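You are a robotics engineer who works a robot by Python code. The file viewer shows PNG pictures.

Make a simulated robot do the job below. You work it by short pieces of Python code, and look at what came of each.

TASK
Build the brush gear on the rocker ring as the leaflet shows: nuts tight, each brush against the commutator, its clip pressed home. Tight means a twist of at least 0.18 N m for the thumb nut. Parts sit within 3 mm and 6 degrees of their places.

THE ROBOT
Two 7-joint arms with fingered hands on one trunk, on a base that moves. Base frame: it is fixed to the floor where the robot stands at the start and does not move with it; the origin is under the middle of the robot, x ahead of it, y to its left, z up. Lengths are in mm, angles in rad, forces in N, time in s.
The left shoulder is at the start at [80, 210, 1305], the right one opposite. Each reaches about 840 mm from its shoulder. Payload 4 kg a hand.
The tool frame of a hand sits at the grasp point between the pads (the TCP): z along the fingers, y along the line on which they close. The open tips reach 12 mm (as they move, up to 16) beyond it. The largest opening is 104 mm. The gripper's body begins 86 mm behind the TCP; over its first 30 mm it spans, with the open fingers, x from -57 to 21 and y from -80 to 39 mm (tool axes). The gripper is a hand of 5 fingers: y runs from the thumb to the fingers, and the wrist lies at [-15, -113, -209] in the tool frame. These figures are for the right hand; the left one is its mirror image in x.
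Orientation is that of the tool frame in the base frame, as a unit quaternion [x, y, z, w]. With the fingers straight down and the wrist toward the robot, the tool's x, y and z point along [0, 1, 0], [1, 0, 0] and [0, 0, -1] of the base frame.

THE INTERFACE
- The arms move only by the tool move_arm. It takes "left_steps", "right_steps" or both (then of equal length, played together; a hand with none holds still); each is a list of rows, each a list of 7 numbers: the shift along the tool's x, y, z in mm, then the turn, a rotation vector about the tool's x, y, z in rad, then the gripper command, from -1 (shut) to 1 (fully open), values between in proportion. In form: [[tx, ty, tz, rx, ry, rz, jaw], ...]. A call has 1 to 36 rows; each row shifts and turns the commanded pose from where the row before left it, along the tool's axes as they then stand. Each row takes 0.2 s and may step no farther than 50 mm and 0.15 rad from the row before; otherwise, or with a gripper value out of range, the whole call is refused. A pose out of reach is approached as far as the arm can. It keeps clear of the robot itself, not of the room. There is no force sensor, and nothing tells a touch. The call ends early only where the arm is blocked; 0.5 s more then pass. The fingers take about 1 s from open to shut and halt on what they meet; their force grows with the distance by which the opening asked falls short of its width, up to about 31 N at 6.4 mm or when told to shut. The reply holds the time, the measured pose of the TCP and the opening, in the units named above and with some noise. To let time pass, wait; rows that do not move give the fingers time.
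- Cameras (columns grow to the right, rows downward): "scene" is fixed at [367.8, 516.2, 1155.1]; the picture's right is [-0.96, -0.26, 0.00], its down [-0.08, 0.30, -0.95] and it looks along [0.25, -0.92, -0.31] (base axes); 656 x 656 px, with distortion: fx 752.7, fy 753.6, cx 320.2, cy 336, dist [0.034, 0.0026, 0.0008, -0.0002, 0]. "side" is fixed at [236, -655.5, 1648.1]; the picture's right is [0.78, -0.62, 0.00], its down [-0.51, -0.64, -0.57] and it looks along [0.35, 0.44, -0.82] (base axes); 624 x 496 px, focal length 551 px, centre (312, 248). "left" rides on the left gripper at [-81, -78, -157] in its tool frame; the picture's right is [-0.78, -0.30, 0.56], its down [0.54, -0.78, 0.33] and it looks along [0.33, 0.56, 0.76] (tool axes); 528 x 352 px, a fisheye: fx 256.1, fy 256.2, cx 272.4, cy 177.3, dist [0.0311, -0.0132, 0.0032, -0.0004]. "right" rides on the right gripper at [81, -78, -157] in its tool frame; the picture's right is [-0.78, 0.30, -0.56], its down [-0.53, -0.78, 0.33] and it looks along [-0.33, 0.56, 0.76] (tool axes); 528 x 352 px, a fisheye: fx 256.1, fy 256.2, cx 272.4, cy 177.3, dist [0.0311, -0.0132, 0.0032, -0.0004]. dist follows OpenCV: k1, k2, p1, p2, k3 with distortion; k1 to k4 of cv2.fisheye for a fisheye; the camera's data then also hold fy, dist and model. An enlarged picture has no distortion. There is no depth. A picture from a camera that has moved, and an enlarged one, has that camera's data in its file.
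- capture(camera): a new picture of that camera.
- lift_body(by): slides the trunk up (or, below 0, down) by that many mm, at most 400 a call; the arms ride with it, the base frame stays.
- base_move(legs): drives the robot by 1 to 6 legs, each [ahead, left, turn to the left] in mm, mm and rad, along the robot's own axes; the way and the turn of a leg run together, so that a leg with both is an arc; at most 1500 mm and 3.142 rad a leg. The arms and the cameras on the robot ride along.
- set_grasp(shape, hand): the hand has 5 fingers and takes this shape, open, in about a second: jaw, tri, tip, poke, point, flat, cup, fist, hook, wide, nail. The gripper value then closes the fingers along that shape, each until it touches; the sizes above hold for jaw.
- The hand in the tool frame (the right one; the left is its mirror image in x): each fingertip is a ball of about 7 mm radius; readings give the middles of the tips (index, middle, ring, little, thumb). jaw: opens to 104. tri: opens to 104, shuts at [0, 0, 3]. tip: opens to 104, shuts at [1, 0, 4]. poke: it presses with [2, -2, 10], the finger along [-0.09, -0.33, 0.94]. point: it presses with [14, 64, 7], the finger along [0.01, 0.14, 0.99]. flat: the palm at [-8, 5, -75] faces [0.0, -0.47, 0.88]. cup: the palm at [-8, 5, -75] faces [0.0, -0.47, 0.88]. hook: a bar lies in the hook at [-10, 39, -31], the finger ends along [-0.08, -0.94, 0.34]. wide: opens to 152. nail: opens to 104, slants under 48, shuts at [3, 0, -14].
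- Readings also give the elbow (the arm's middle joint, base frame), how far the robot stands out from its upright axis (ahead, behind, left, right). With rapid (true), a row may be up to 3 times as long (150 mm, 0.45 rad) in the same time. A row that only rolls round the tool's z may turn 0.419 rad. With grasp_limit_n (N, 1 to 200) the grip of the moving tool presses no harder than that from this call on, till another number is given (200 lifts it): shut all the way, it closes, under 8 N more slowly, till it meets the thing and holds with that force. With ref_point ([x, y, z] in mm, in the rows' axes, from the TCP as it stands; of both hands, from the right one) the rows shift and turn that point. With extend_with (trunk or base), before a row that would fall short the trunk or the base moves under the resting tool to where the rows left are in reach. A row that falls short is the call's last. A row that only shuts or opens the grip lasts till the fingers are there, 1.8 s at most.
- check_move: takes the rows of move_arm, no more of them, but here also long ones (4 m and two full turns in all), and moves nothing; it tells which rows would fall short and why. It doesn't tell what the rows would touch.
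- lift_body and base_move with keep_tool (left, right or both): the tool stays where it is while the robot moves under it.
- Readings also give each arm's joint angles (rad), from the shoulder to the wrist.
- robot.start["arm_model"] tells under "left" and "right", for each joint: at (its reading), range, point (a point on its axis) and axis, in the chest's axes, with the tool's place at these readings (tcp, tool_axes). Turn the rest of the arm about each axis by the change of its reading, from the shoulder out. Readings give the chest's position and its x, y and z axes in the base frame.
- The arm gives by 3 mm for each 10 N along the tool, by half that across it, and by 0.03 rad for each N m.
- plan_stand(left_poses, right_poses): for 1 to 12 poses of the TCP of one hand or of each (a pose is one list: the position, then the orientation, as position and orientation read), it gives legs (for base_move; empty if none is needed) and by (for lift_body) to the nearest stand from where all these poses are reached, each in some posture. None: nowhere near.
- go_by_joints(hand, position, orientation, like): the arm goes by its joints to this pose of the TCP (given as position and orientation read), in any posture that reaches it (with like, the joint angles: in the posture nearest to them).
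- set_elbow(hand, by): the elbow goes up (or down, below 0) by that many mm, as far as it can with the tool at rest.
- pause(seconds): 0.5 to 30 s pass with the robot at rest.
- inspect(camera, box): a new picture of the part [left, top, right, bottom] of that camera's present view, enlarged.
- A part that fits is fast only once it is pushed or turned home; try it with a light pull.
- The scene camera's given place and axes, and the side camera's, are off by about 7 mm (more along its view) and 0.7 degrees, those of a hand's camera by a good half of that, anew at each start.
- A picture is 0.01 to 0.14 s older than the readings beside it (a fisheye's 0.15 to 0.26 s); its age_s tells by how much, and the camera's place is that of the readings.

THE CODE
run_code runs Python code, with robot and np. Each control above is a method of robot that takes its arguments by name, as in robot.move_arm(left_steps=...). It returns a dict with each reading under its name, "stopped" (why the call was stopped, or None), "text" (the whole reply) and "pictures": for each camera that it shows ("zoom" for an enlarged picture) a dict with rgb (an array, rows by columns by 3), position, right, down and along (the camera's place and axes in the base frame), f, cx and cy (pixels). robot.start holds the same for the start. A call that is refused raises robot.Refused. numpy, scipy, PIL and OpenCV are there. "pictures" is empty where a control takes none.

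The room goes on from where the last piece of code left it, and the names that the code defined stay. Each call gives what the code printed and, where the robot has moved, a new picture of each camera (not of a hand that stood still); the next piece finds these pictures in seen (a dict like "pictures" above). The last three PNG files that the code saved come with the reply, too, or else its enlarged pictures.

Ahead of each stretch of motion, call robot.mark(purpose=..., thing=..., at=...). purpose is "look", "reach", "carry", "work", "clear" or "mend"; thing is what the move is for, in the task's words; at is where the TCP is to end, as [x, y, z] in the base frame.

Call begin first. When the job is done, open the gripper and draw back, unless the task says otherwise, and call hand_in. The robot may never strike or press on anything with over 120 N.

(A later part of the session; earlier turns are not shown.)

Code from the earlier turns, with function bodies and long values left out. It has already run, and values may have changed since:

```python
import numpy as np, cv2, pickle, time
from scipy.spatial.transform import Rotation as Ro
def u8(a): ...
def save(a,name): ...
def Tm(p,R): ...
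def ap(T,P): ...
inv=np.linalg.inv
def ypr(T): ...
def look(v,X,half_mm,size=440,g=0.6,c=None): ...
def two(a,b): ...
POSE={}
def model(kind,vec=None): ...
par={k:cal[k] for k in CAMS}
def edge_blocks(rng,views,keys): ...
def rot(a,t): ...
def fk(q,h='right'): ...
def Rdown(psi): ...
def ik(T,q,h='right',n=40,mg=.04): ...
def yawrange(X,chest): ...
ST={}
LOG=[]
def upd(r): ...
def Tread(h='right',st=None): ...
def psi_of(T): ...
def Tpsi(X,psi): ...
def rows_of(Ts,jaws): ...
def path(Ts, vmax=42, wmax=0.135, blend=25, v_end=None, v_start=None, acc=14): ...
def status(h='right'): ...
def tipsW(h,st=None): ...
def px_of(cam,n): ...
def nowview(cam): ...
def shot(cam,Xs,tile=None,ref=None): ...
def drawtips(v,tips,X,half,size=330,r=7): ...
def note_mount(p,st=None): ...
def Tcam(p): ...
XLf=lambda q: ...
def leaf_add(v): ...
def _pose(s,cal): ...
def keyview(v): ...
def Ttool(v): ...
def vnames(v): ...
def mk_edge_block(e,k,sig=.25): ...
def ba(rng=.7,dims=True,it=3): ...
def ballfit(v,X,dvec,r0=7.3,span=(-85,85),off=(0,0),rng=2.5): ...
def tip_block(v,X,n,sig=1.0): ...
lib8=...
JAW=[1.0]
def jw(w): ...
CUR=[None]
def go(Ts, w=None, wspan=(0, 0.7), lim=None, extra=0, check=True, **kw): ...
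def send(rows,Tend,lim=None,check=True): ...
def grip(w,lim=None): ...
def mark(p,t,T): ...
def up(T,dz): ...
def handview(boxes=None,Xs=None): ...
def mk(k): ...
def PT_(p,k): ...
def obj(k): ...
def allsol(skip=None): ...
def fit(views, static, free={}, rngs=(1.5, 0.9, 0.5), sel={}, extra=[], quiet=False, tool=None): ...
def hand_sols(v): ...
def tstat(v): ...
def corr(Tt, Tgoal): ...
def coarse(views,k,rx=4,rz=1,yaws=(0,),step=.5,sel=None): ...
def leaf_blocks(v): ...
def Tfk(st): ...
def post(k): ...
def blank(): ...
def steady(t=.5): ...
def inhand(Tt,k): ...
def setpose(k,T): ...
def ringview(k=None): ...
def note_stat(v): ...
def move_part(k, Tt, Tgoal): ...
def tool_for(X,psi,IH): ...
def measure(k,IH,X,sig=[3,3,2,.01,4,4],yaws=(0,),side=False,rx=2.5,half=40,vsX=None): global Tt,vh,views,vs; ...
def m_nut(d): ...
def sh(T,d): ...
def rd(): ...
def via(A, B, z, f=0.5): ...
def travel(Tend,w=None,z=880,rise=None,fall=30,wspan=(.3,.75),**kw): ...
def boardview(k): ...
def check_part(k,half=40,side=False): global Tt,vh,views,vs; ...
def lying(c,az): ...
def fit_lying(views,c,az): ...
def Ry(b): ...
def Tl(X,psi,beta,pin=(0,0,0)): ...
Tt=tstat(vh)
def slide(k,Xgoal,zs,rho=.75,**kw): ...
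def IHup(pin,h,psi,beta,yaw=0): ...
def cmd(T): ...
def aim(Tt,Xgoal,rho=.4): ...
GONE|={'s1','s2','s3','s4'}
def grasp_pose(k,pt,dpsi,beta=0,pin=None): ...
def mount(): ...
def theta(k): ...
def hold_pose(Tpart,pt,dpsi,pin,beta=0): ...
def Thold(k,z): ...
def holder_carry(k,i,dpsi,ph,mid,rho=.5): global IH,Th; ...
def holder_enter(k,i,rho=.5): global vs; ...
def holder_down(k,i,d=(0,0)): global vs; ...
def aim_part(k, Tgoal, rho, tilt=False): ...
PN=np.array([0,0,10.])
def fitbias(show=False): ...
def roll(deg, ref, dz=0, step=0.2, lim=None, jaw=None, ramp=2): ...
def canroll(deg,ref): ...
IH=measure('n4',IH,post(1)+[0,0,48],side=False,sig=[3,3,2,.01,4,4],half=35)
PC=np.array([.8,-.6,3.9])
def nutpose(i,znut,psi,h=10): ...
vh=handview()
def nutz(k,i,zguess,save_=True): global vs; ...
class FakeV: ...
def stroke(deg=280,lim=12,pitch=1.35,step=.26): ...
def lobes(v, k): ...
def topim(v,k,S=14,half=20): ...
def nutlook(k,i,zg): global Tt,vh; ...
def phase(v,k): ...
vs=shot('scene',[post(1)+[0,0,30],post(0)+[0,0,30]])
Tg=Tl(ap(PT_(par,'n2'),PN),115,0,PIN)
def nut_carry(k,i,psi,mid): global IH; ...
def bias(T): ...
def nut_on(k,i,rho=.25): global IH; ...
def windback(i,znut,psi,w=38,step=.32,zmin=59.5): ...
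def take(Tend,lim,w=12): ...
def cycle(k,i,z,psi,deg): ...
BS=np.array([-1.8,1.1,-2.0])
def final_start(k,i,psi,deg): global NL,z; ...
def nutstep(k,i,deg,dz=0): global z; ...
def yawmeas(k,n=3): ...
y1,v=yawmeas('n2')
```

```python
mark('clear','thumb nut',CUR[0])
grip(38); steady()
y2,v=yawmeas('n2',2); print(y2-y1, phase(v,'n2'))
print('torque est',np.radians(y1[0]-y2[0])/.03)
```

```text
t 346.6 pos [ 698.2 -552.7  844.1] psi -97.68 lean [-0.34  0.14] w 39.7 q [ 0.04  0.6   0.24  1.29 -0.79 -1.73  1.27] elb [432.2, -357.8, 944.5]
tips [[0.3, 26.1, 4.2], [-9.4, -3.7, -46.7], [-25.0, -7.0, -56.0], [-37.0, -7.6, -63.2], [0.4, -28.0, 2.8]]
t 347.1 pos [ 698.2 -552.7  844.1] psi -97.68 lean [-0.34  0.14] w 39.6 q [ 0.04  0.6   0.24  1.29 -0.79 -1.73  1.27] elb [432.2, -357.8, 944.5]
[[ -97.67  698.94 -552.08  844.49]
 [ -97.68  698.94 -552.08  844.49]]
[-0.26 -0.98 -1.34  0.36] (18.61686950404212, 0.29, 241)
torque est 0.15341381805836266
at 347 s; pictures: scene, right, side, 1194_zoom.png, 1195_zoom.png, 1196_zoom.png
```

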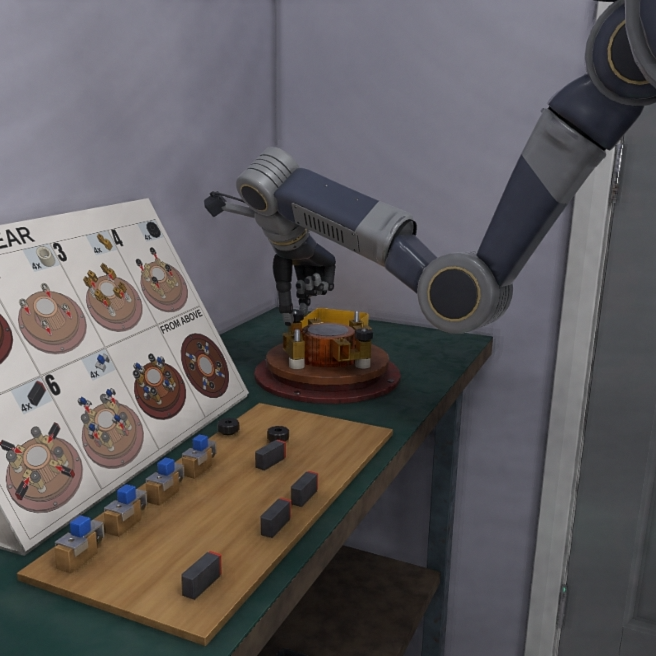

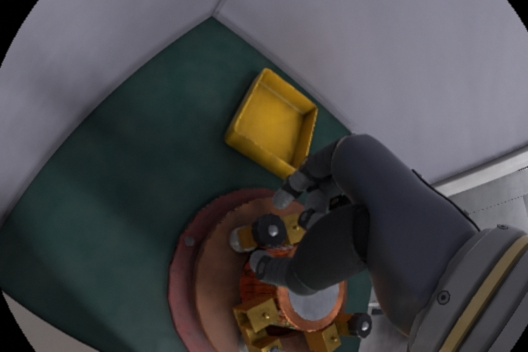

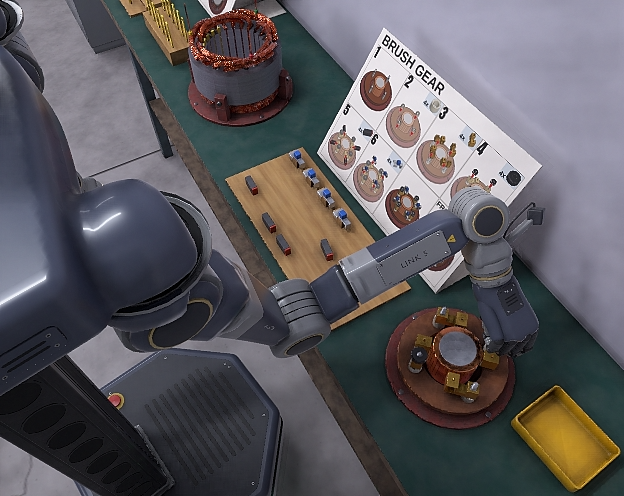

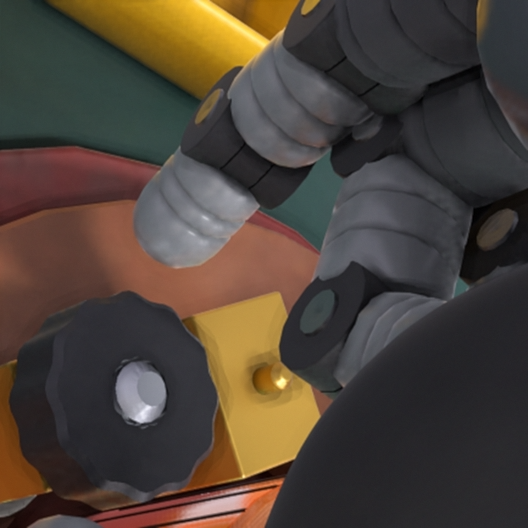

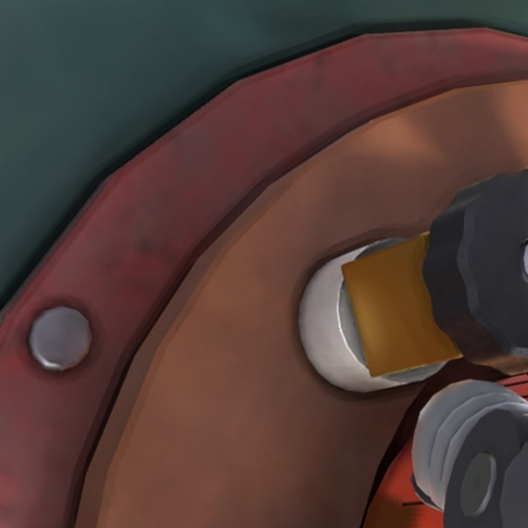

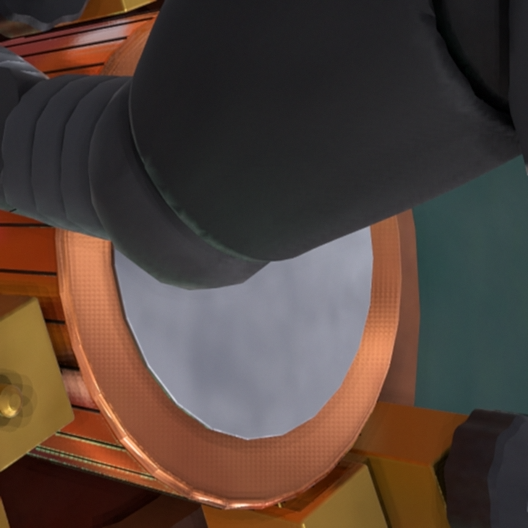

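```python
T_=tstat(v)
for L_ in LOG[:60]:
    if L_.get('right_shape')!='tip':
        print(round(L_['t'],1), L_.get('right_shape'), L_['right_width'], L_['right_fingertips'])
print(PC, robot.start['text'][:1500])
```

```text
tool [ 698.94 -552.08  844.49] psi -97.68 lean [-0.28  0.14]  cmd [ 701.98 -553.46  846.33] psi -97.00  diff [-3.04  1.38 -1.84]
0.0 jaw 103.5 [[5.5, 57.8, 2.7], [-12.0, 58.9, 3.8], [-27.3, 58.3, -0.3], [-43.1, 57.2, -19.1], [0.5, -59.2, 2.7]]
4.2 jaw 103.5 [[5.5, 57.8, 2.7], [-12.0, 58.9, 3.8], [-27.3, 58.3, -0.3], [-43.1, 57.2, -19.1], [0.5, -59.2, 2.7]]
6.5 jaw 103.5 [[5.5, 57.8, 2.7], [-12.0, 58.9, 3.8], [-27.3, 58.3, -0.3], [-43.1, 57.2, -19.1], [0.5, -59.2, 2.7]]
8.3 jaw 103.5 [[5.5, 57.8, 2.7], [-12.0, 58.9, 3.8], [-27.3, 58.3, -0.3], [-43.1, 57.2, -19.1], [0.5, -59.2, 2.7]]
9.2 tri 102.1 [[8.5, 58.0, 3.0], [-8.7, 58.6, 3.7], [-25.4, -6.0, -49.2], [-37.8, -9.4, -56.0], [0.5, -59.2, 2.7]]
11.2 tri 36.9 [[7.8, 26.2, 4.4], [-8.7, 26.3, 4.3], [-24.8, -7.1, -55.5], [-35.6, -9.9, -62.0], [0.4, -26.1, 3.1]]
12.9 tri 34.3 [[8.1, 24.1, 4.3], [-9.3, 23.7, 3.4], [-24.8, -7.1, -55.5], [-37.1, -7.7, -62.2], [0.2, -24.8, 2.8]]
14.0 tri 34.3 [[8.1, 24.1, 4.3], [-9.3, 23.7, 3.4], [-24.8, -7.1, -55.5], [-37.1, -7.7, -62.2], [0.2, -24.8, 2.8]]
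15.3 tri 14.4 [[8.8, 9.9, 3.8], [-8.3, 14.1, 4.0], [-24.4, -6.9, -56.4], [-36.0, -8.1, -62.6], [0.1, -17.8, 3.3]]
18.3 tri 13.9 [[8.8, 9.9, 3.8], [-8.2, 13.6, 4.0], [-24.4, -4.7, -65.2], [-36.2, -5.2, -69.8], [-0.1, -17.3, 3.0]]
18.8 tri 13.9 [[8.8, 9.9, 3.8], [-8.2, 13.6, 4.0], [-24.4, -4.7, -65.2], [-36.2, -5.2, -69.8], [-0.1, -17.3, 3.0]]
20.2 tri 14.2 [[8.8, 9.9, 3.8], [-8.3, 13.1, 4.0], [-24.4, -4.7, -65.2], [-36.2, -5.2, -69.8], [-0.1, -17.3, 3.0]]
20.7 tri 14.2 [[8.8, 9.9, 3.8], [-8.3, 13.1, 4.0], [-24.4, -4.7, -65.2], [-36.2, -5.2, -69.8], [-0.1, -17.3, 3.0]]
21.5 tri 14.6 [[8.8, 9.9, 3.8], [-9.5, 13.1, 3.5], [-24.4, -4.7, -65.2], [-36.2, -5.2, -69.8], [-0.1, -17.3, 3.0]]
22.0 tri 14.6 [[8.8, 9.9, 3.8], [-9.5, 13.1, 3.5], [-24.4, -4.7, -65.2], [-36.2, -5.2, -69.8], [-0.1, -17.3, 3.0]]
24.3 tri 14.7 [[8.8, 9.9, 3.8], [-9.5, 13.1, 3.5], [-24.4, -4.7, -65.2], [-36.2, -5.2, -69.8], [-0.1, -17.3, 3.0]]
25.8 tri 30.6 [[8.8, 21.3, 4.0], [-8.7, 22.3, 4.1], [-25.2, -7.4, -58.4], [-36.7, -6.8, -63.6], [0.8, -22.0, 2.2]]
29.6 tri 35.0 [[9.3, 25.3, 4.3], [-8.6, 23.4, 3.7], [-24.2, -6.8, -54.5], [-36.2, -7.9, -63.0], [-0.1, -25.9, 2.5]]
30.1 tri 35.0 [[9.3, 25.3, 4.3], [-8.6, 23.4, 3.7], [-24.2, -6.8, -54.5], [-36.2, -7.9, -63.0], [-0.1, -25.9, 2.5]]
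31.1 tri 35.0 [[9.3, 25.3, 4.3], [-8.6, 23.4, 3.7], [-24.2, -6.8, -54.5], [-36.2, -7.9, -63.0], [-0.1, -25.9, 2.5]]
32.4 tri 15.0 [[8.9, 8.5, 3.5], [-10.3, 15.9, 2.8], [-24.2, -6.8, -54.5], [-36.2, -7.9, -63.0], [-0.7, -19.3, 2.7]]
34.9 tri 0.0 [[9.4, 2.6, 2.6], [-9.6, 3.7, 3.3], [-24.9, -7.4, -59.7], [-35.5, -8.5, -66.0], [-1.3, -2.1, 2.3]]
35.4 tri 0.0 [[9.4, 2.6, 2.6], [-9.6, 3.7, 3.3], [-24.4, -6.3, -63.7], [-37.3, -6.1, -69.0], [-1.3, -2.1, 2.3]]
36.7 tri 0.0 [[9.1, 3.6, 4.0], [-9.6, 3.7, 3.3], [-25.2, -5.1, -65.7], [-37.1, -5.8, -69.6], [-1.3, -2.1, 2.3]]
[ 0.8 -0.6  3.9] t: 0.0
left_position: [541.2, 5.6, 1125.2]
left_orientation: [0.707, 0.707, -0.001, 0.0]
left_width: 104.0
left_shape: jaw
left_fingertips: [[-5.5, 58.0, 2.6], [10.4, 59.7, 3.8], [27.9, 59.4, 0.1], [42.9, 57.2, -19.4], [0.1, -59.2, 2.3]]
left_joint angles: [-0.473, 0.857, -0.035, 1.578, -0.279, -1.841, 0.346]
left_elbow: [268.3, 111.7, 1092.5]
right_position: [317.8, -287.9, 1059.8]
right_orientation: [0.707, 0.707, 0.0, 0.0]
right_width: 103.5
right_shape: jaw
right_fingertips: [[5.5, 57.8, 2.7], [-12.0, 58.9, 3.8], [-27.3, 58.3, -0.3], [-43.1, 57.2, -19.1], [0.5, -59.2, 2.7]]
right_joint angles: [0.445, 0.103, 0.201, 2.482, 0.391, -2.012, -0.377]
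right_elbow: [90.3, -209.5, 1002.4]
trunk travel left (down, up): [-680.0, 160.0]
robot x, y, heading: [-1.4, -0.2, -0.003]
stands out: [618.0, 270.0, 296.0, 349.0]
chest position: [2.8, -0.5, 1304.8]
chest axes: [[1.0, 0.0, -0.0021], [0.0, 1.0, 0.0007], [0.0021, -0.0007, 1.0]]
at 347 s; pictures: none, as the robot has not moved
```

```python
PT3=np.array([0.1,0.2,3.9])
BS[:]=[-2.2,1.4,-2.0]
def nutpose3(i,psi,znut=39.45,h=10): return sh(Tl(post(i)+[0,0,znut+h],psi,0,PT3),-BS)
Tn=nutpose3(3,-50)
mark('reach','thumb nut',Tn)
go([up(CUR[0],12),up(Tn,24)],vmax=20,wmax=.2,blend=5)
upd(robot.set_grasp(shape='tri',hand='right')); JAW[0]=1.
go([up(Tn,24),up(Tn,12),Tn],w=42,wspan=(0,.5),vmax=4,acc=3,blend=3); steady(); rd()
z=nutlook('n2',3,39.45); pA=phase(vh,'n2'); print(pA)
save(np.hstack([look(v_,post(3)+[0,0,48],40,500)[0] for v_ in (vh,vs)]),'a.png')
```

```text
Traceback (most recent call last):
  File "code109", line 6, in <module>
    go([up(CUR[0],12),up(Tn,24)],vmax=20,wmax=.2,blend=5)
    ~~^^^^^^^^^^^^^^^^^^^^^^^^^^^^^^^^^^^^^^^^^^^^^^^^^^^
Refused: row 2 steps farther than a row can; nothing moved
at 347 s; pictures: scene, side
```

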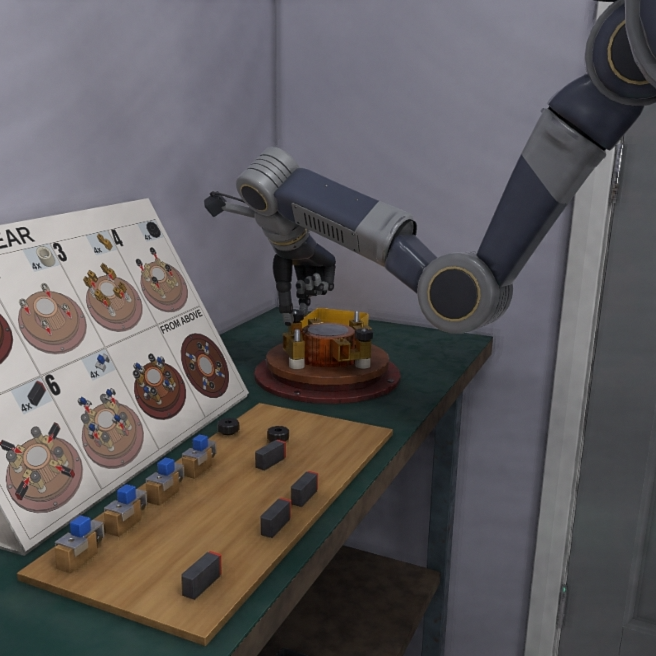

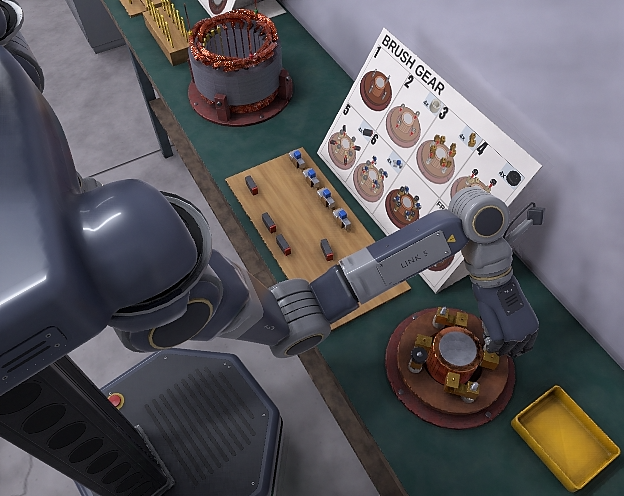

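```python
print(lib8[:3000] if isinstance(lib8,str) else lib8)
go([up(CUR[0],12),up(Tn,24)],vmax=20,blend=5)
upd(robot.set_grasp(shape='tri',hand='right')); JAW[0]=1.
go([up(Tn,12),Tn],w=42,wspan=(0,.5),vmax=4,acc=3,blend=3); steady(); rd()
z=nutlook('n2',3,39.45); pA=phase(vh,'n2'); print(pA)
save(np.hstack([u8(look(v_,post(3)+[0,0,48],40,500)[0]) for v_ in (vh,vs)]),'a.png')
```

```text
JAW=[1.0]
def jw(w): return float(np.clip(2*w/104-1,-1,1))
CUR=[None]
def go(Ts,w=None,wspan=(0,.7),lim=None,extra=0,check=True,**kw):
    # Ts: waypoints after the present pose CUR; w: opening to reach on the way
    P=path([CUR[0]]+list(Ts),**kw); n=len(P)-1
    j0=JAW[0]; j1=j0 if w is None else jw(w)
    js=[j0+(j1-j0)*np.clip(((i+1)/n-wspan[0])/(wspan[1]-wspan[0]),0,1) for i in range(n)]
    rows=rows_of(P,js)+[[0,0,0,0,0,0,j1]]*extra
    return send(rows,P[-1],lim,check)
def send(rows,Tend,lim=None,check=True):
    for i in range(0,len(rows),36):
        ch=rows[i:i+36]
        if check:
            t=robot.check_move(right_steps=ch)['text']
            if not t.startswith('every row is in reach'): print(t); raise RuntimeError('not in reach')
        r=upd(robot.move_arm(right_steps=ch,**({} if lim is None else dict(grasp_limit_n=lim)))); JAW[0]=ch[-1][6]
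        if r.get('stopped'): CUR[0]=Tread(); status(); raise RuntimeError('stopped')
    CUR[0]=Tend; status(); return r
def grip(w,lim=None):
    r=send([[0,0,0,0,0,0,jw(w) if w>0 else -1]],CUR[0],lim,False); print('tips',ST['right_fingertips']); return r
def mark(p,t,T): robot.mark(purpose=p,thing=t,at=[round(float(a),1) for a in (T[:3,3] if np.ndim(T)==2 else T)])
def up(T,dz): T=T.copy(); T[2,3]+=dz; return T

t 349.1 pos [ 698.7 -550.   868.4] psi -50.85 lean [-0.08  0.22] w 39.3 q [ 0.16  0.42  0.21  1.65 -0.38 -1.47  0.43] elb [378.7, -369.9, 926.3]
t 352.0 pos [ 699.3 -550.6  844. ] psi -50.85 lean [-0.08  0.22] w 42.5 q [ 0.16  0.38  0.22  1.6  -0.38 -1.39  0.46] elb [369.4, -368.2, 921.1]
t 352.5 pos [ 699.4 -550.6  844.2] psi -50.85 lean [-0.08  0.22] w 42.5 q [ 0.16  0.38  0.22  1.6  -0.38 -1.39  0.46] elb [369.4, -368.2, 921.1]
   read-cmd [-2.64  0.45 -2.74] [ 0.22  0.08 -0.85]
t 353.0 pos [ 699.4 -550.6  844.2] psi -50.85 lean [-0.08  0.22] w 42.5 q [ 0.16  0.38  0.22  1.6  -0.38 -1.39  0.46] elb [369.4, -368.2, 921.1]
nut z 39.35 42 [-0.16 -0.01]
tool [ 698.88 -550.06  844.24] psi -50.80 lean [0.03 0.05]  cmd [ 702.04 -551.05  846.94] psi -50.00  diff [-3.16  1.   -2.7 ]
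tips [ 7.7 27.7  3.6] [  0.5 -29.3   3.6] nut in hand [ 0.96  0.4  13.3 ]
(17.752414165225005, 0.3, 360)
at 353 s; pictures: scene, right, side, a.png
```

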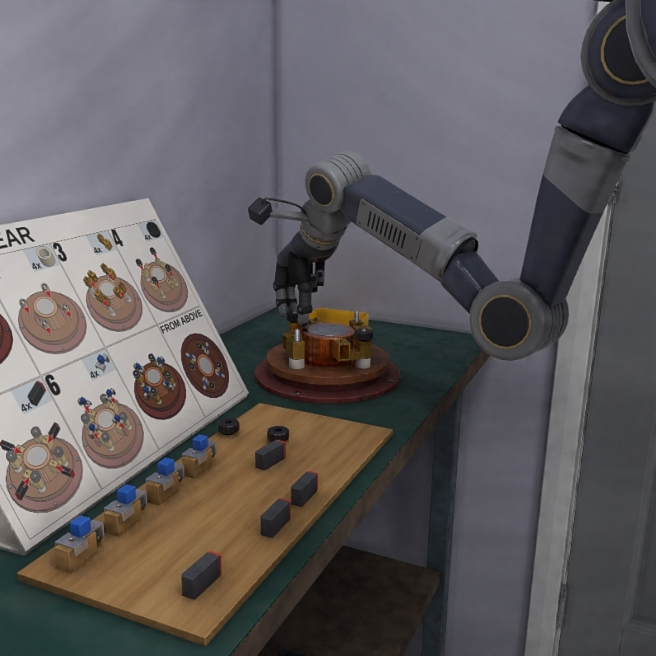

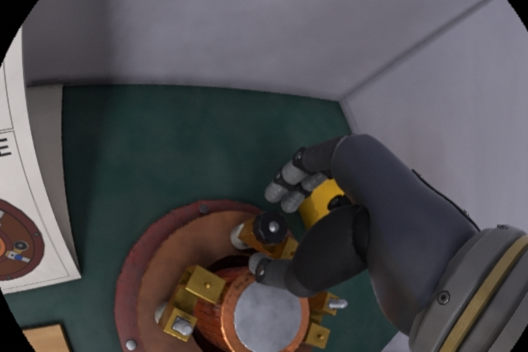

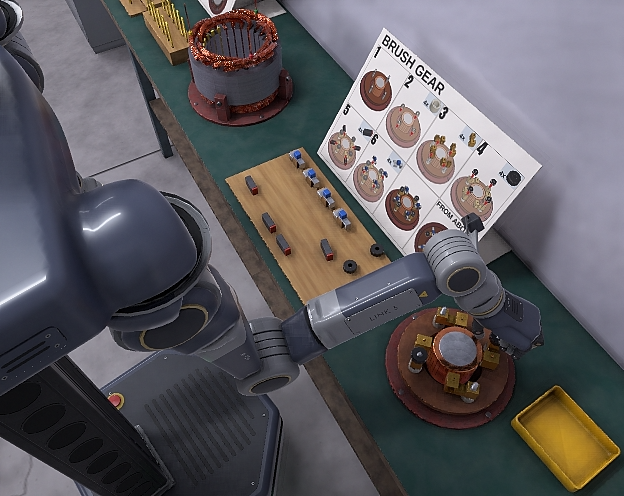

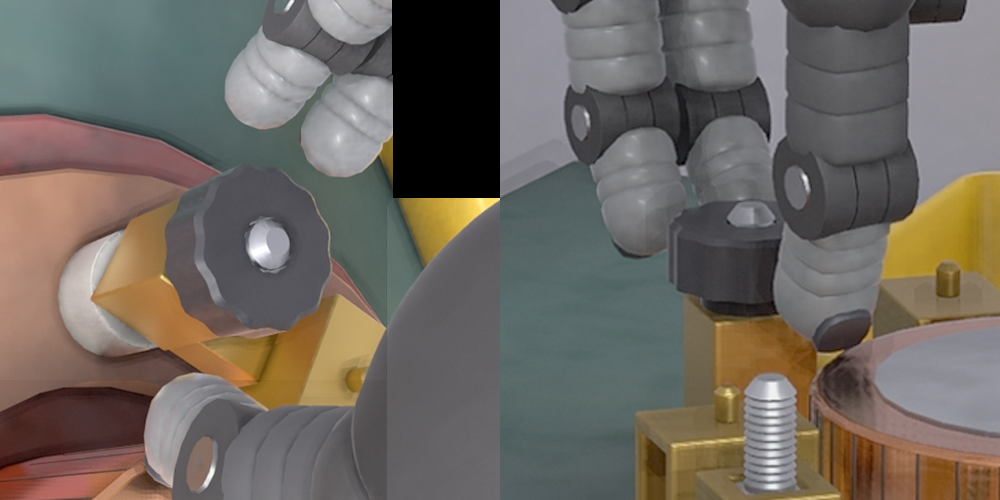

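```python
mark('work','thumb nut',CUR[0])
y0=psi_of(Tt)
grip(0,200)
roll(25,[.5,.3],step=.12)
ya,v=yawmeas('n2',1); print('lag',ya[0]-psi_of(CUR[0]),'free',y0+50, phase(v,'n2'), ST['right_fingertips'])
vs=shot('scene',[post(3)+[0,0,50]])
save(np.hstack([u8(look(v_,post(3)+[0,0,48],40,500)[0]) for v_ in (v,vs)]),'a.png')
```

```text
t 355.7 pos [ 699.4 -550.5  844.1] psi -50.85 lean [-0.08  0.22] w 15.5 q [ 0.16  0.38  0.22  1.6  -0.37 -1.39  0.46] elb [369.4, -368.2, 921.1]
tips [[9.3, 14.8, 4.0], [-10.6, 14.1, 2.8], [-24.4, -6.6, -64.3], [-37.6, -5.6, -69.9], [0.8, -16.7, 2.8]]
t 357.2 pos [ 701.4 -549.8  843.7] psi -75.18 lean [-0.03  0.23] w 14.9 q [ 0.07  0.47  0.22  1.48 -0.64 -1.55  0.92] elb [391.5, -361.4, 928.8]
   read-cmd [-0.65  1.   -3.24] [ 0.23  0.03 -0.18]
[[ -75.09  700.65 -548.64  843.9 ]]
lag -0.09444007682348854 free -0.7985187914889096 (14.569316762948416, 0.23, 289) [[8.9, 13.6, 2.7], [-14.6, 11.9, 2.2], [-24.4, -3.4, -65.6], [-36.8, -3.9, -71.3], [-5.6, -15.4, 1.6]]
at 357 s; pictures: scene, right, side, a.png
```

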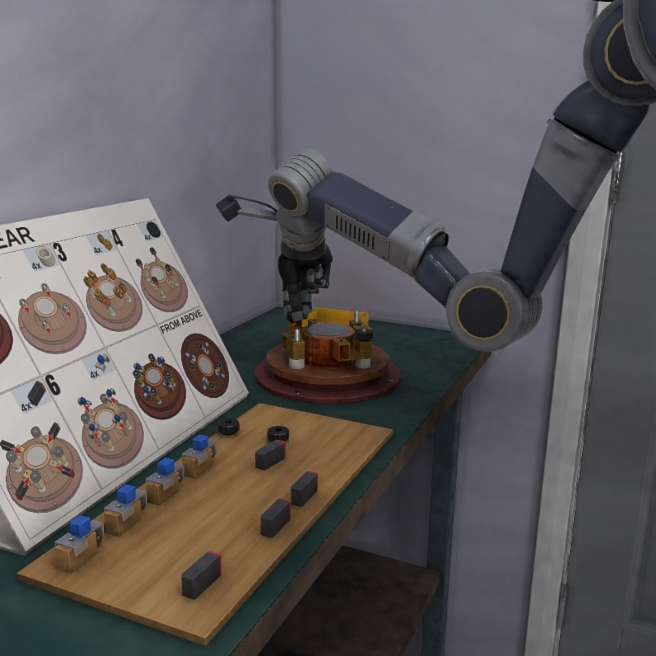

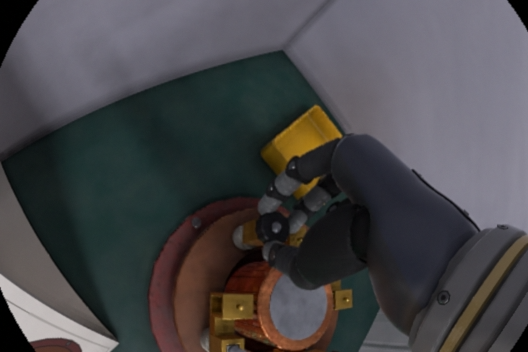

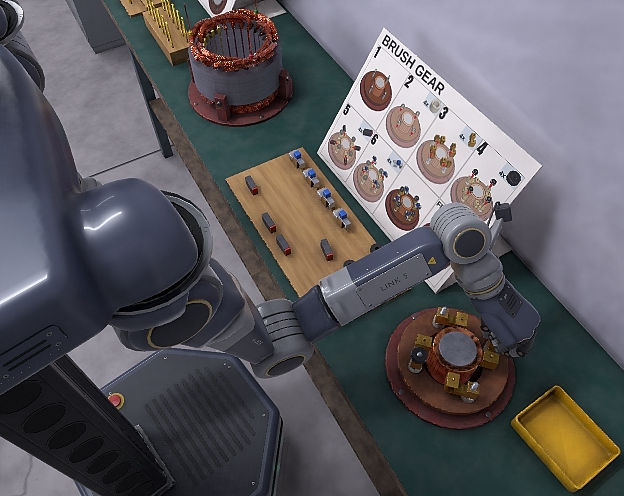

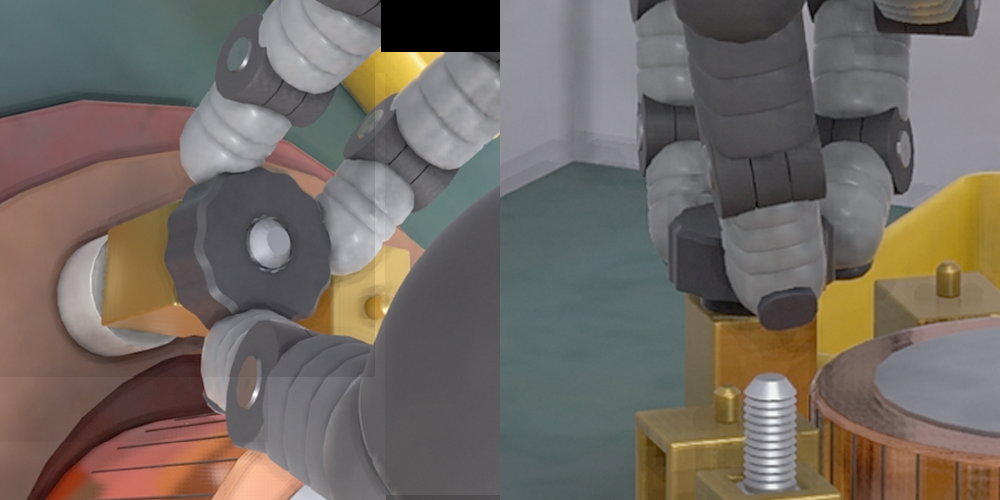

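```python
mark('clear','thumb nut',CUR[0])
grip(42); steady()
yb,v=yawmeas('n2',1); print(yb-ya, phase(v,'n2')); T_=tstat(v)
print('torque est',np.radians(ya[0]-yb[0])/.03)
z=nutz('n2',3,39.4)
```

```text
t 358.7 pos [ 699.8 -551.6  844.7] psi -75.75 lean [-0.01  0.11] w 41.8 q [ 0.07  0.47  0.22  1.47 -0.64 -1.56  0.92] elb [395.8, -361.9, 930.9]
tips [[9.8, 28.2, 3.6], [-8.9, 28.3, 3.7], [-25.1, -7.0, -57.0], [-37.2, -6.1, -63.7], [-1.4, -29.2, 2.6]]
t 359.2 pos [ 699.9 -551.5  844.7] psi -75.75 lean [-0.01  0.11] w 42.3 q [ 0.07  0.48  0.22  1.47 -0.64 -1.56  0.92] elb [395.8, -361.9, 930.9]
[[ -75.78  699.23 -551.27  844.72]]
[-0.68 -1.42 -2.63  0.82] (16.783031920272876, 0.3, 339)
tool [ 699.23 -551.27  844.72] psi -75.78 lean [-0.26  0.33]  cmd [ 702.05 -550.8   846.94] psi -75.00  diff [-2.83 -0.47 -2.22]
torque est 0.39678351478599616
nut z 39.34 20 [-0.08 -0.01]
at 359 s; pictures: scene, right, side, a.png
```

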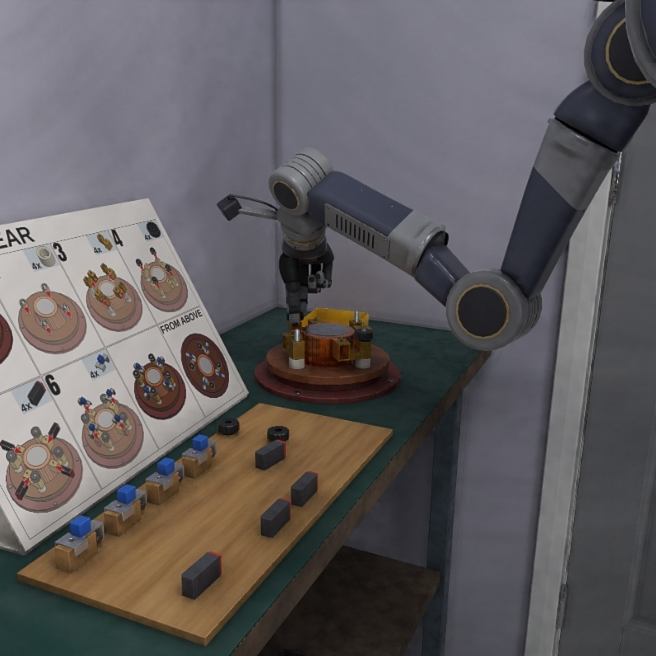

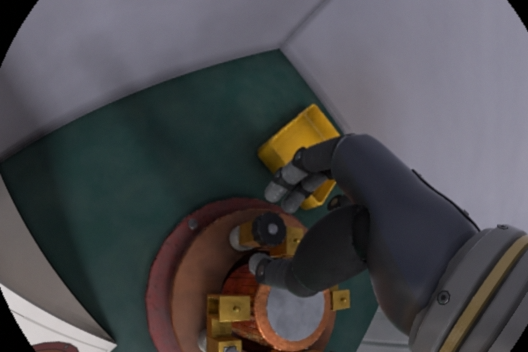

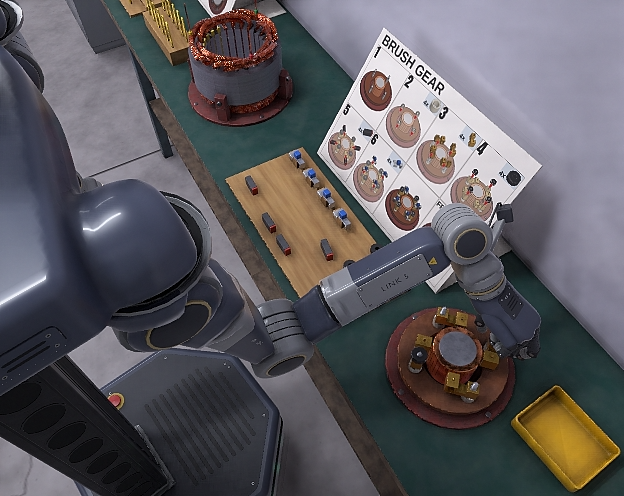

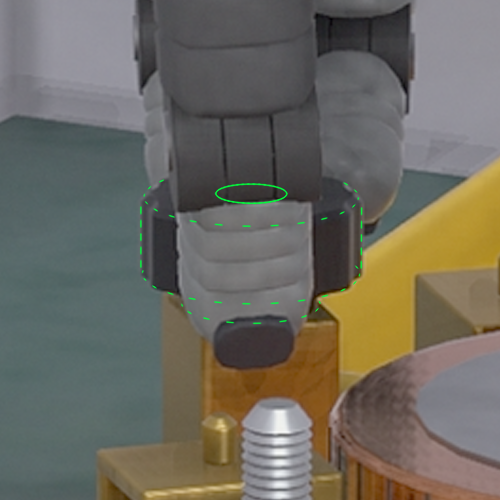

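```python
PC=PT3.copy(); PINN=PT3.copy()
BS[:]=[-2.4,0.8,-2.2]
def nut_carry(k,i,psi,mid):
    global IH
    GONE.add(k)
    go([aim(Tt,Tg[:3,3],.15)],vmax=10,acc=4); rd()
    grip(0,12); assert 14<ST['right_width']<25
    t=np.array(ST['right_fingertips']); assert abs(t[0,1]-t[1,1])<5.5
    Th=Tl(post(i)+[0,0,55.6+5+10],psi,0,PINN)
    mark('carry','thumb nut',up(Th,-15))
    go([up(CUR[0],78)]+mid+[cmd(up(Th,22)),cmd(Th)],vmax=36,blend=30); steady(); rd()
    par[k]=np.zeros(6)
    IH=measure(k,IHup(PINN,10,psi,0),post(i)+[0,0,58],side=True,sig=[3,3,2,.01,4,4],half=35,rx=3.5); print('off',par[k][:3]-post(i))
def cycle(k,i,z,psi,deg):
    take(windback(i,z+.3,psi),12,w=9); roll(deg,PT3[:2],dz=1.25*deg/360,step=.28); print(ST['right_fingertips'][0],ST['right_fingertips'][1],ST['right_fingertips'][4])
    z2=nutz(k,i,z-1.25*deg/360); assert z-z2>.6*1.25*deg/360; return z2
k='n1'; Tg=Tl(ap(PT_(par,k),PN),25,0,PT3)
mark('reach','thumb nut',Tg)
go([up(CUR[0],45),Tl([700,-410,895],-25,0,PT3),cmd(up(Tg,60)),cmd(up(Tg,26))],w=38,vmax=38,blend=25)
steady(); check_part(k)
```

```text
t 362.9 pos [ 702.3 -272.6  809. ] psi 24.08 lean [0. 0.] w 37.5 q [-0.06  0.23 -0.01  1.65  0.22 -1.27 -0.34] elb [323.6, -352.0, 908.4]
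t 363.4 pos [ 702.3 -272.7  808.8] psi 24.08 lean [0. 0.] w 37.5 q [-0.06  0.23 -0.01  1.65  0.22 -1.27 -0.34] elb [323.6, -352.0, 908.4]
ri/n3:85,0.16 ri/b2:32,0.13 ri/b3:63,0.13 ri/b4:63,0.18 ri/c1:67,0.07 ri/c2:92,0.05 ri/c3:96,0.05 ri/c4:87,0.09 ri/n1:79,0.09 sc/n1:92,0.04
v69 [ 0.6   0.44  0.81 -0.29  0.13  1.3 ] +- [0.05 0.02 0.09 0.47 0.73 0.18]
n1 [ 697.16 -272.14  767.87   -0.  ] +- [0.05 0.06 0.04 0.01]
tool [ 701.68 -272.06  808.79] psi 24.11 lean [0.06 0.05]  cmd [ 699.5  -273.3   809.89] psi 25.00  diff [ 2.18  1.24 -1.1 ]
   read-cmd [ 2.8   0.6  -1.09] [ 0.    0.   -0.92]
moved [-0.08  0.18  0.08  0.  ]
at 363 s; pictures: scene, right, side, a.png
```

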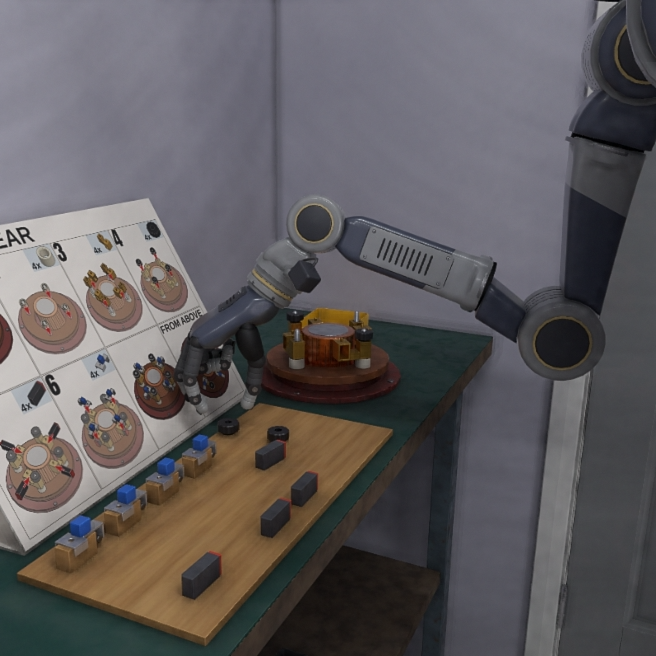

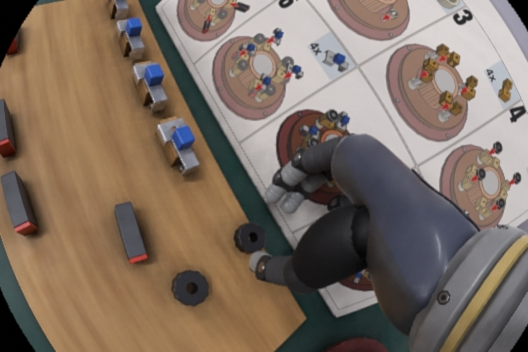

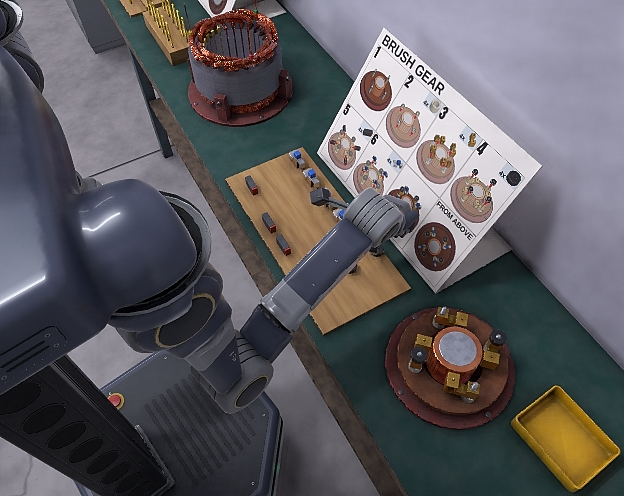

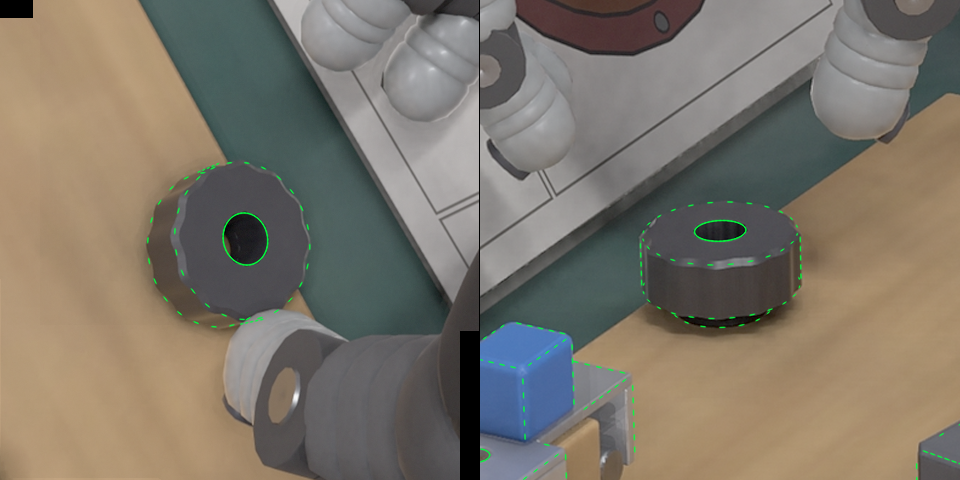

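```python
Tg=Tl(ap(PT_(par,k),PN),25,0,PT3)
go([aim(Tt,Tg[:3,3],.25)],vmax=10,acc=4); rd()
check_part(k); print('nut in hand',ap(inv(Tt),ap(PT_(par,k),PN)))
```

```text
t 364.5 pos [ 699.1 -272.9  781.9] psi 24.08 lean [0. 0.] w 37.5 q [-0.06  0.19 -0.01  1.6   0.23 -1.18 -0.36] elb [313.4, -354.8, 908.4]
   read-cmd [ 0.83  0.33 -1.79] [ 0.    0.   -0.92]
ri/n3:85,0.15 ri/b4:63,0.20 ri/c2:92,0.05 ri/c3:95,0.06 ri/c4:77,0.07 ri/n1:86,0.09 sc/n1:90,0.04
v70 [-0.09 -0.2   2.82 -0.13  1.93  0.96] +- [0.04 0.02 0.09 0.55 1.46 0.24]
n1 [ 697.12 -272.08  767.9    -0.  ] +- [0.05 0.06 0.04 0.01]
tool [ 699.6  -272.46  784.3 ] psi 24.09 lean [-0.04  0.07]  cmd [ 698.27 -273.23  783.69] psi 25.00  diff [1.33 0.76 0.6 ]
   read-cmd [ 0.83  0.33 -1.79] [ 0.    0.   -0.92]
moved [-0.04  0.06  0.03  0.  ]
nut in hand [ 1.35 -2.12  6.4 ]
at 365 s; pictures: scene, right, side, a.png
```

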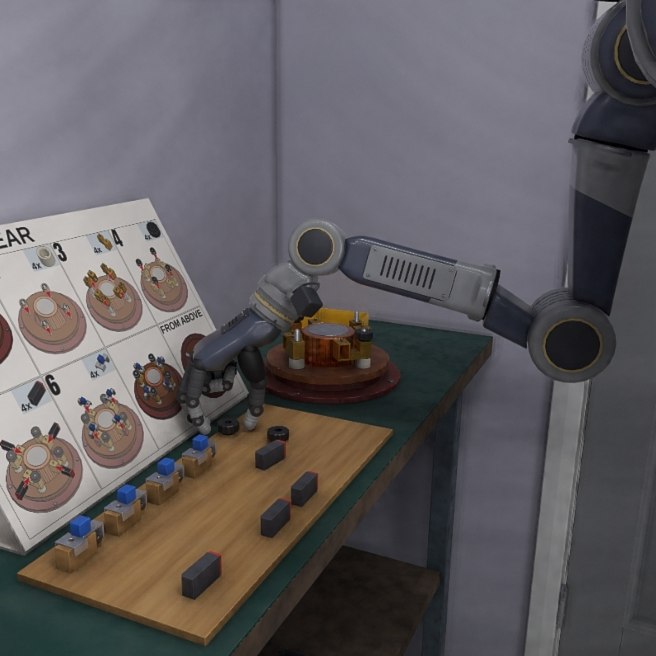

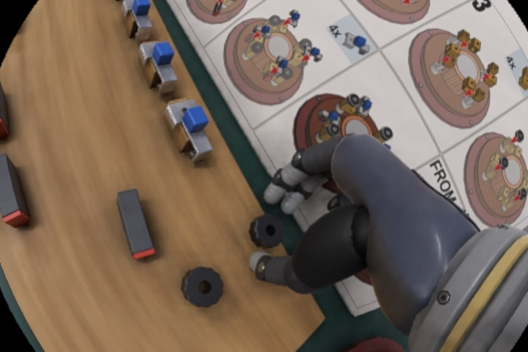

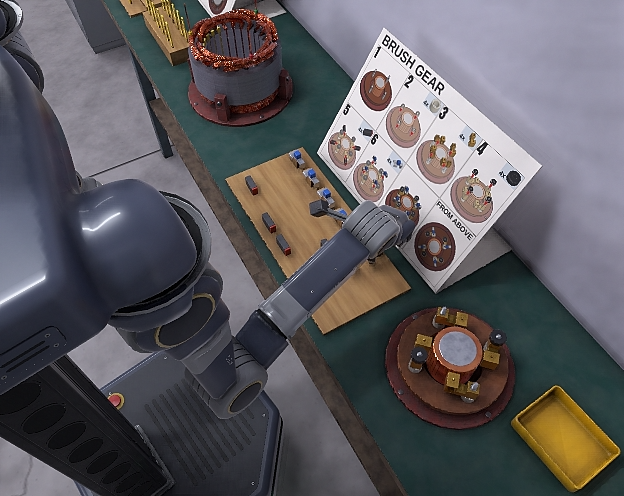

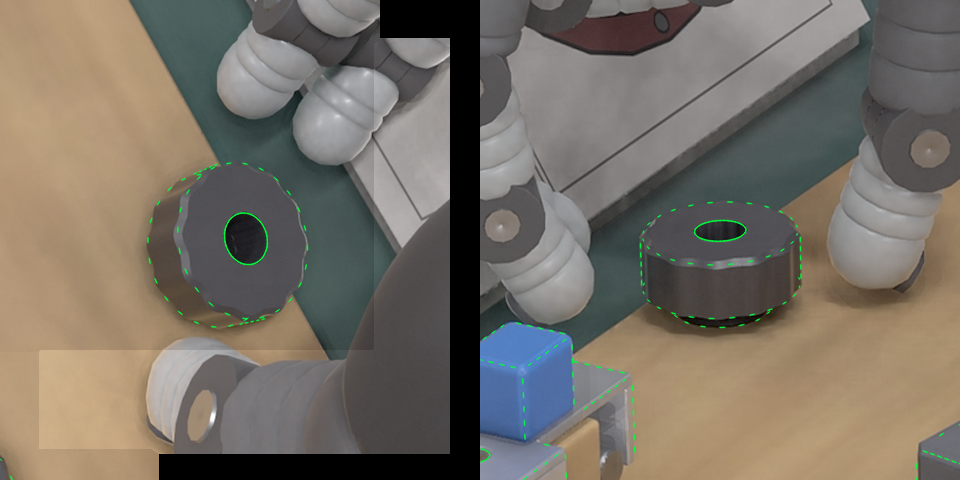

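```python
def nut_carry2(k,i,psi,mid):
    global IH
    GONE.add(k)
    grip(0,12); assert 14<ST['right_width']<25
    t=np.array(ST['right_fingertips']); assert abs(t[0,1]-t[1,1])<5.5
    Th=Tl(post(i)+[0,0,55.6+5+10],psi,0,PINN)
    mark('carry','thumb nut',up(Th,-15))
    go([up(CUR[0],78)]+mid+[cmd(up(Th,22)),cmd(Th)],vmax=36,blend=30); steady(); rd()
    par[k]=np.zeros(6)
    IH=measure(k,IHup(PINN,10,psi,0),post(i)+[0,0,58],side=True,sig=[3,3,2,.01,4,4],half=35,rx=3.5); print('off',par[k][:3]-post(i))
nut_carry2('n1',0,125,[Tl([683,-360,893],75,0,PT3)])
```

```text
t 365.8 pos [ 698.9 -272.9  781.4] psi 24.08 lean [0. 0.] w 21.6 q [-0.06  0.19 -0.01  1.6   0.23 -1.18 -0.36] elb [313.4, -354.8, 908.4]
tips [[8.6, 17.3, 4.6], [-9.2, 15.8, 2.9], [-24.9, -7.6, -58.2], [-36.1, -8.1, -63.9], [-0.2, -19.1, 2.3]]
t 370.5 pos [ 670.  -462.1  865.4] psi 123.83 lean [-0.43  0.23] w 20.0 q [ 0.79  1.07 -1.07  0.9   1.44 -1.96 -2.07] elb [443.8, -553.9, 1050.7]
t 371.0 pos [ 670.  -462.2  865.4] psi 123.83 lean [-0.43  0.23] w 19.8 q [ 0.79  1.07 -1.07  0.9   1.44 -1.96 -2.07] elb [443.8, -553.9, 1050.7]
   read-cmd [-1.37 -1.14 -2.89] [ 0.22  0.43 -1.17]
coarse n1 [-1.   0.   0.5] 0
ri/s1:17,0.30 ri/s2:36,0.11 ri/s4:25,0.06 ri/n2:85,0.14 ri/n4:84,0.22 ri/h1:97,0.15 ri/h2:127,0.15 ri/h3:79,0.25 ri/h4:66,0.16 ri/r:313,0.10 ri/s3:33,0.11 ri/n1:74,0.11 sc/n1:8,0.16 si/n1:41,0.13
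v71 [-0.25  1.26  0.24 -0.47  1.21  0.67] +- [0.03 0.03 0.05 0.5  0.54 0.24]
n1 [ 668.53 -460.9   851.98   -1.      0.6    -0.3 ] +- [0.15 0.16 0.1  0.01 0.6  0.64]
tool [ 669.53 -461.14  865.36] psi 123.99 lean [-0.4  0.1]  cmd [ 671.37 -461.06  868.29] psi 125.00  diff [-1.84 -0.08 -2.93]
in hand [ 0.62  0.69 13.4 ]
off [-0.24 -0.74 60.39]
at 371 s; pictures: scene, right, side, a.png
```

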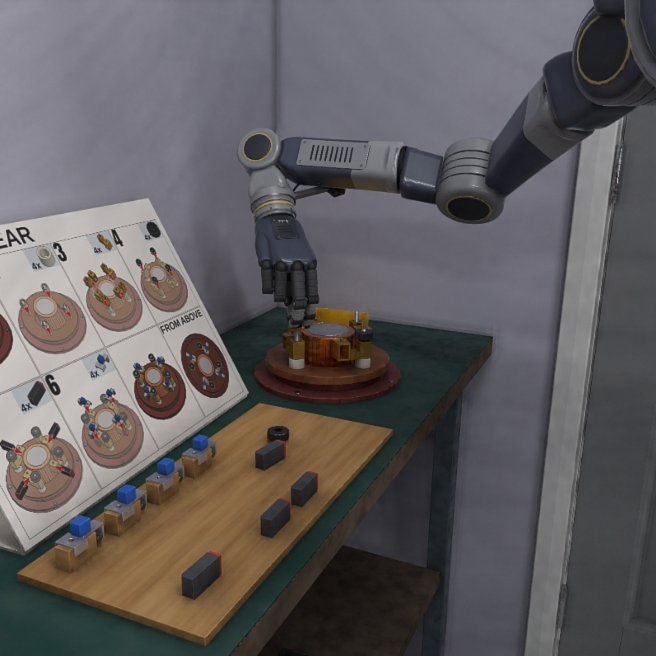

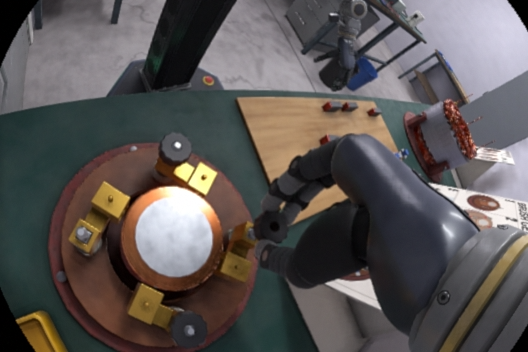

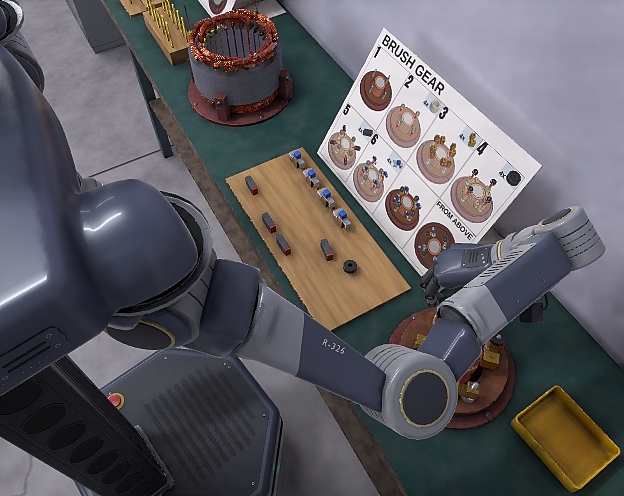

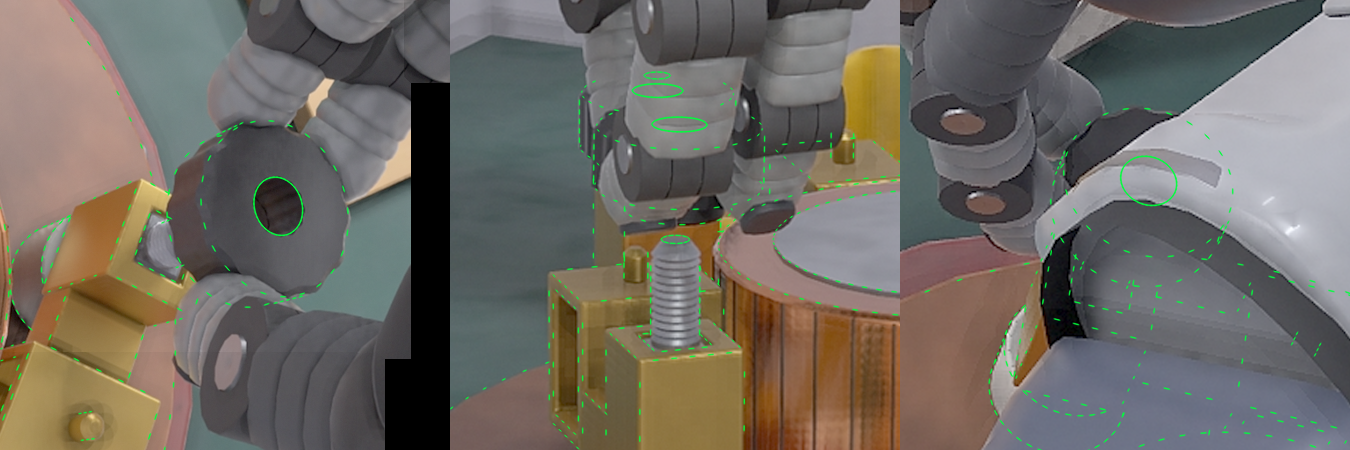

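```python
print(canroll(275,PT3)); print(ST["right joints allow a turn about the tool's z of"])
BS[:]=[-2.0,0.5,-2.4]
nut_on('n1',0,rho=.3)
```

```text
every row is in reach
right fingertips at the last pose, as now bent (base frame): [[660.0, -475.0, 862.0], [653.0, -460.0, 863.0], [662.0, -437.0, 932.0], [658.0, -425.0, 937.0], [686.0, -452.0, 863.0]]
[3.665, -1.047]
t 373.1 pos [ 670.3 -460.7  848.1] psi 124.55 lean [0.04 0.25] w 19.7 q [ 0.81  1.1  -1.22  0.87  1.54 -1.87 -2.11] elb [448.1, -562.8, 1063.3]
t 373.6 pos [ 670.3 -460.6  848.1] psi 124.55 lean [-0.07  0.22] w 19.8 q [ 0.81  1.1  -1.22  0.87  1.54 -1.88 -2.1 ] elb [448.1, -562.8, 1063.3]
   read-cmd [-1.42  0.13 -1.74] [ 0.22  0.07 -0.45]
coarse n1 [-0.5  0.   0.5] 0
ri/s1:18,0.30 ri/s2:37,0.11 ri/s4:21,0.08 ri/n2:85,0.16 ri/n4:85,0.19 ri/h1:74,0.16 ri/h2:118,0.14 ri/h3:82,0.21 ri/h4:68,0.16 ri/r:295,0.09 ri/s3:33,0.10 ri/n1:81,0.13 sc/n1:8,0.13
v72 [ 0.01 -0.66 -0.07 -2.07  1.36  0.82] +- [0.02 0.02 0.05 0.51 0.55 0.24]
n1 [ 668.75 -460.58  836.25   -0.49   -2.53   -1.52] +- [0.13 0.19 0.12 0.01 0.64 0.63]
tool [ 670.03 -459.84  849.02] psi 124.50 lean [-0.15  0.2 ]  cmd [ 671.72 -460.73  849.84] psi 125.00  diff [-1.69  0.89 -0.81]
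in hand [ 1.48  0.06 12.77]
off [-0.02 -0.43 44.67]
at 374 s; pictures: scene, right, side, a.png
```

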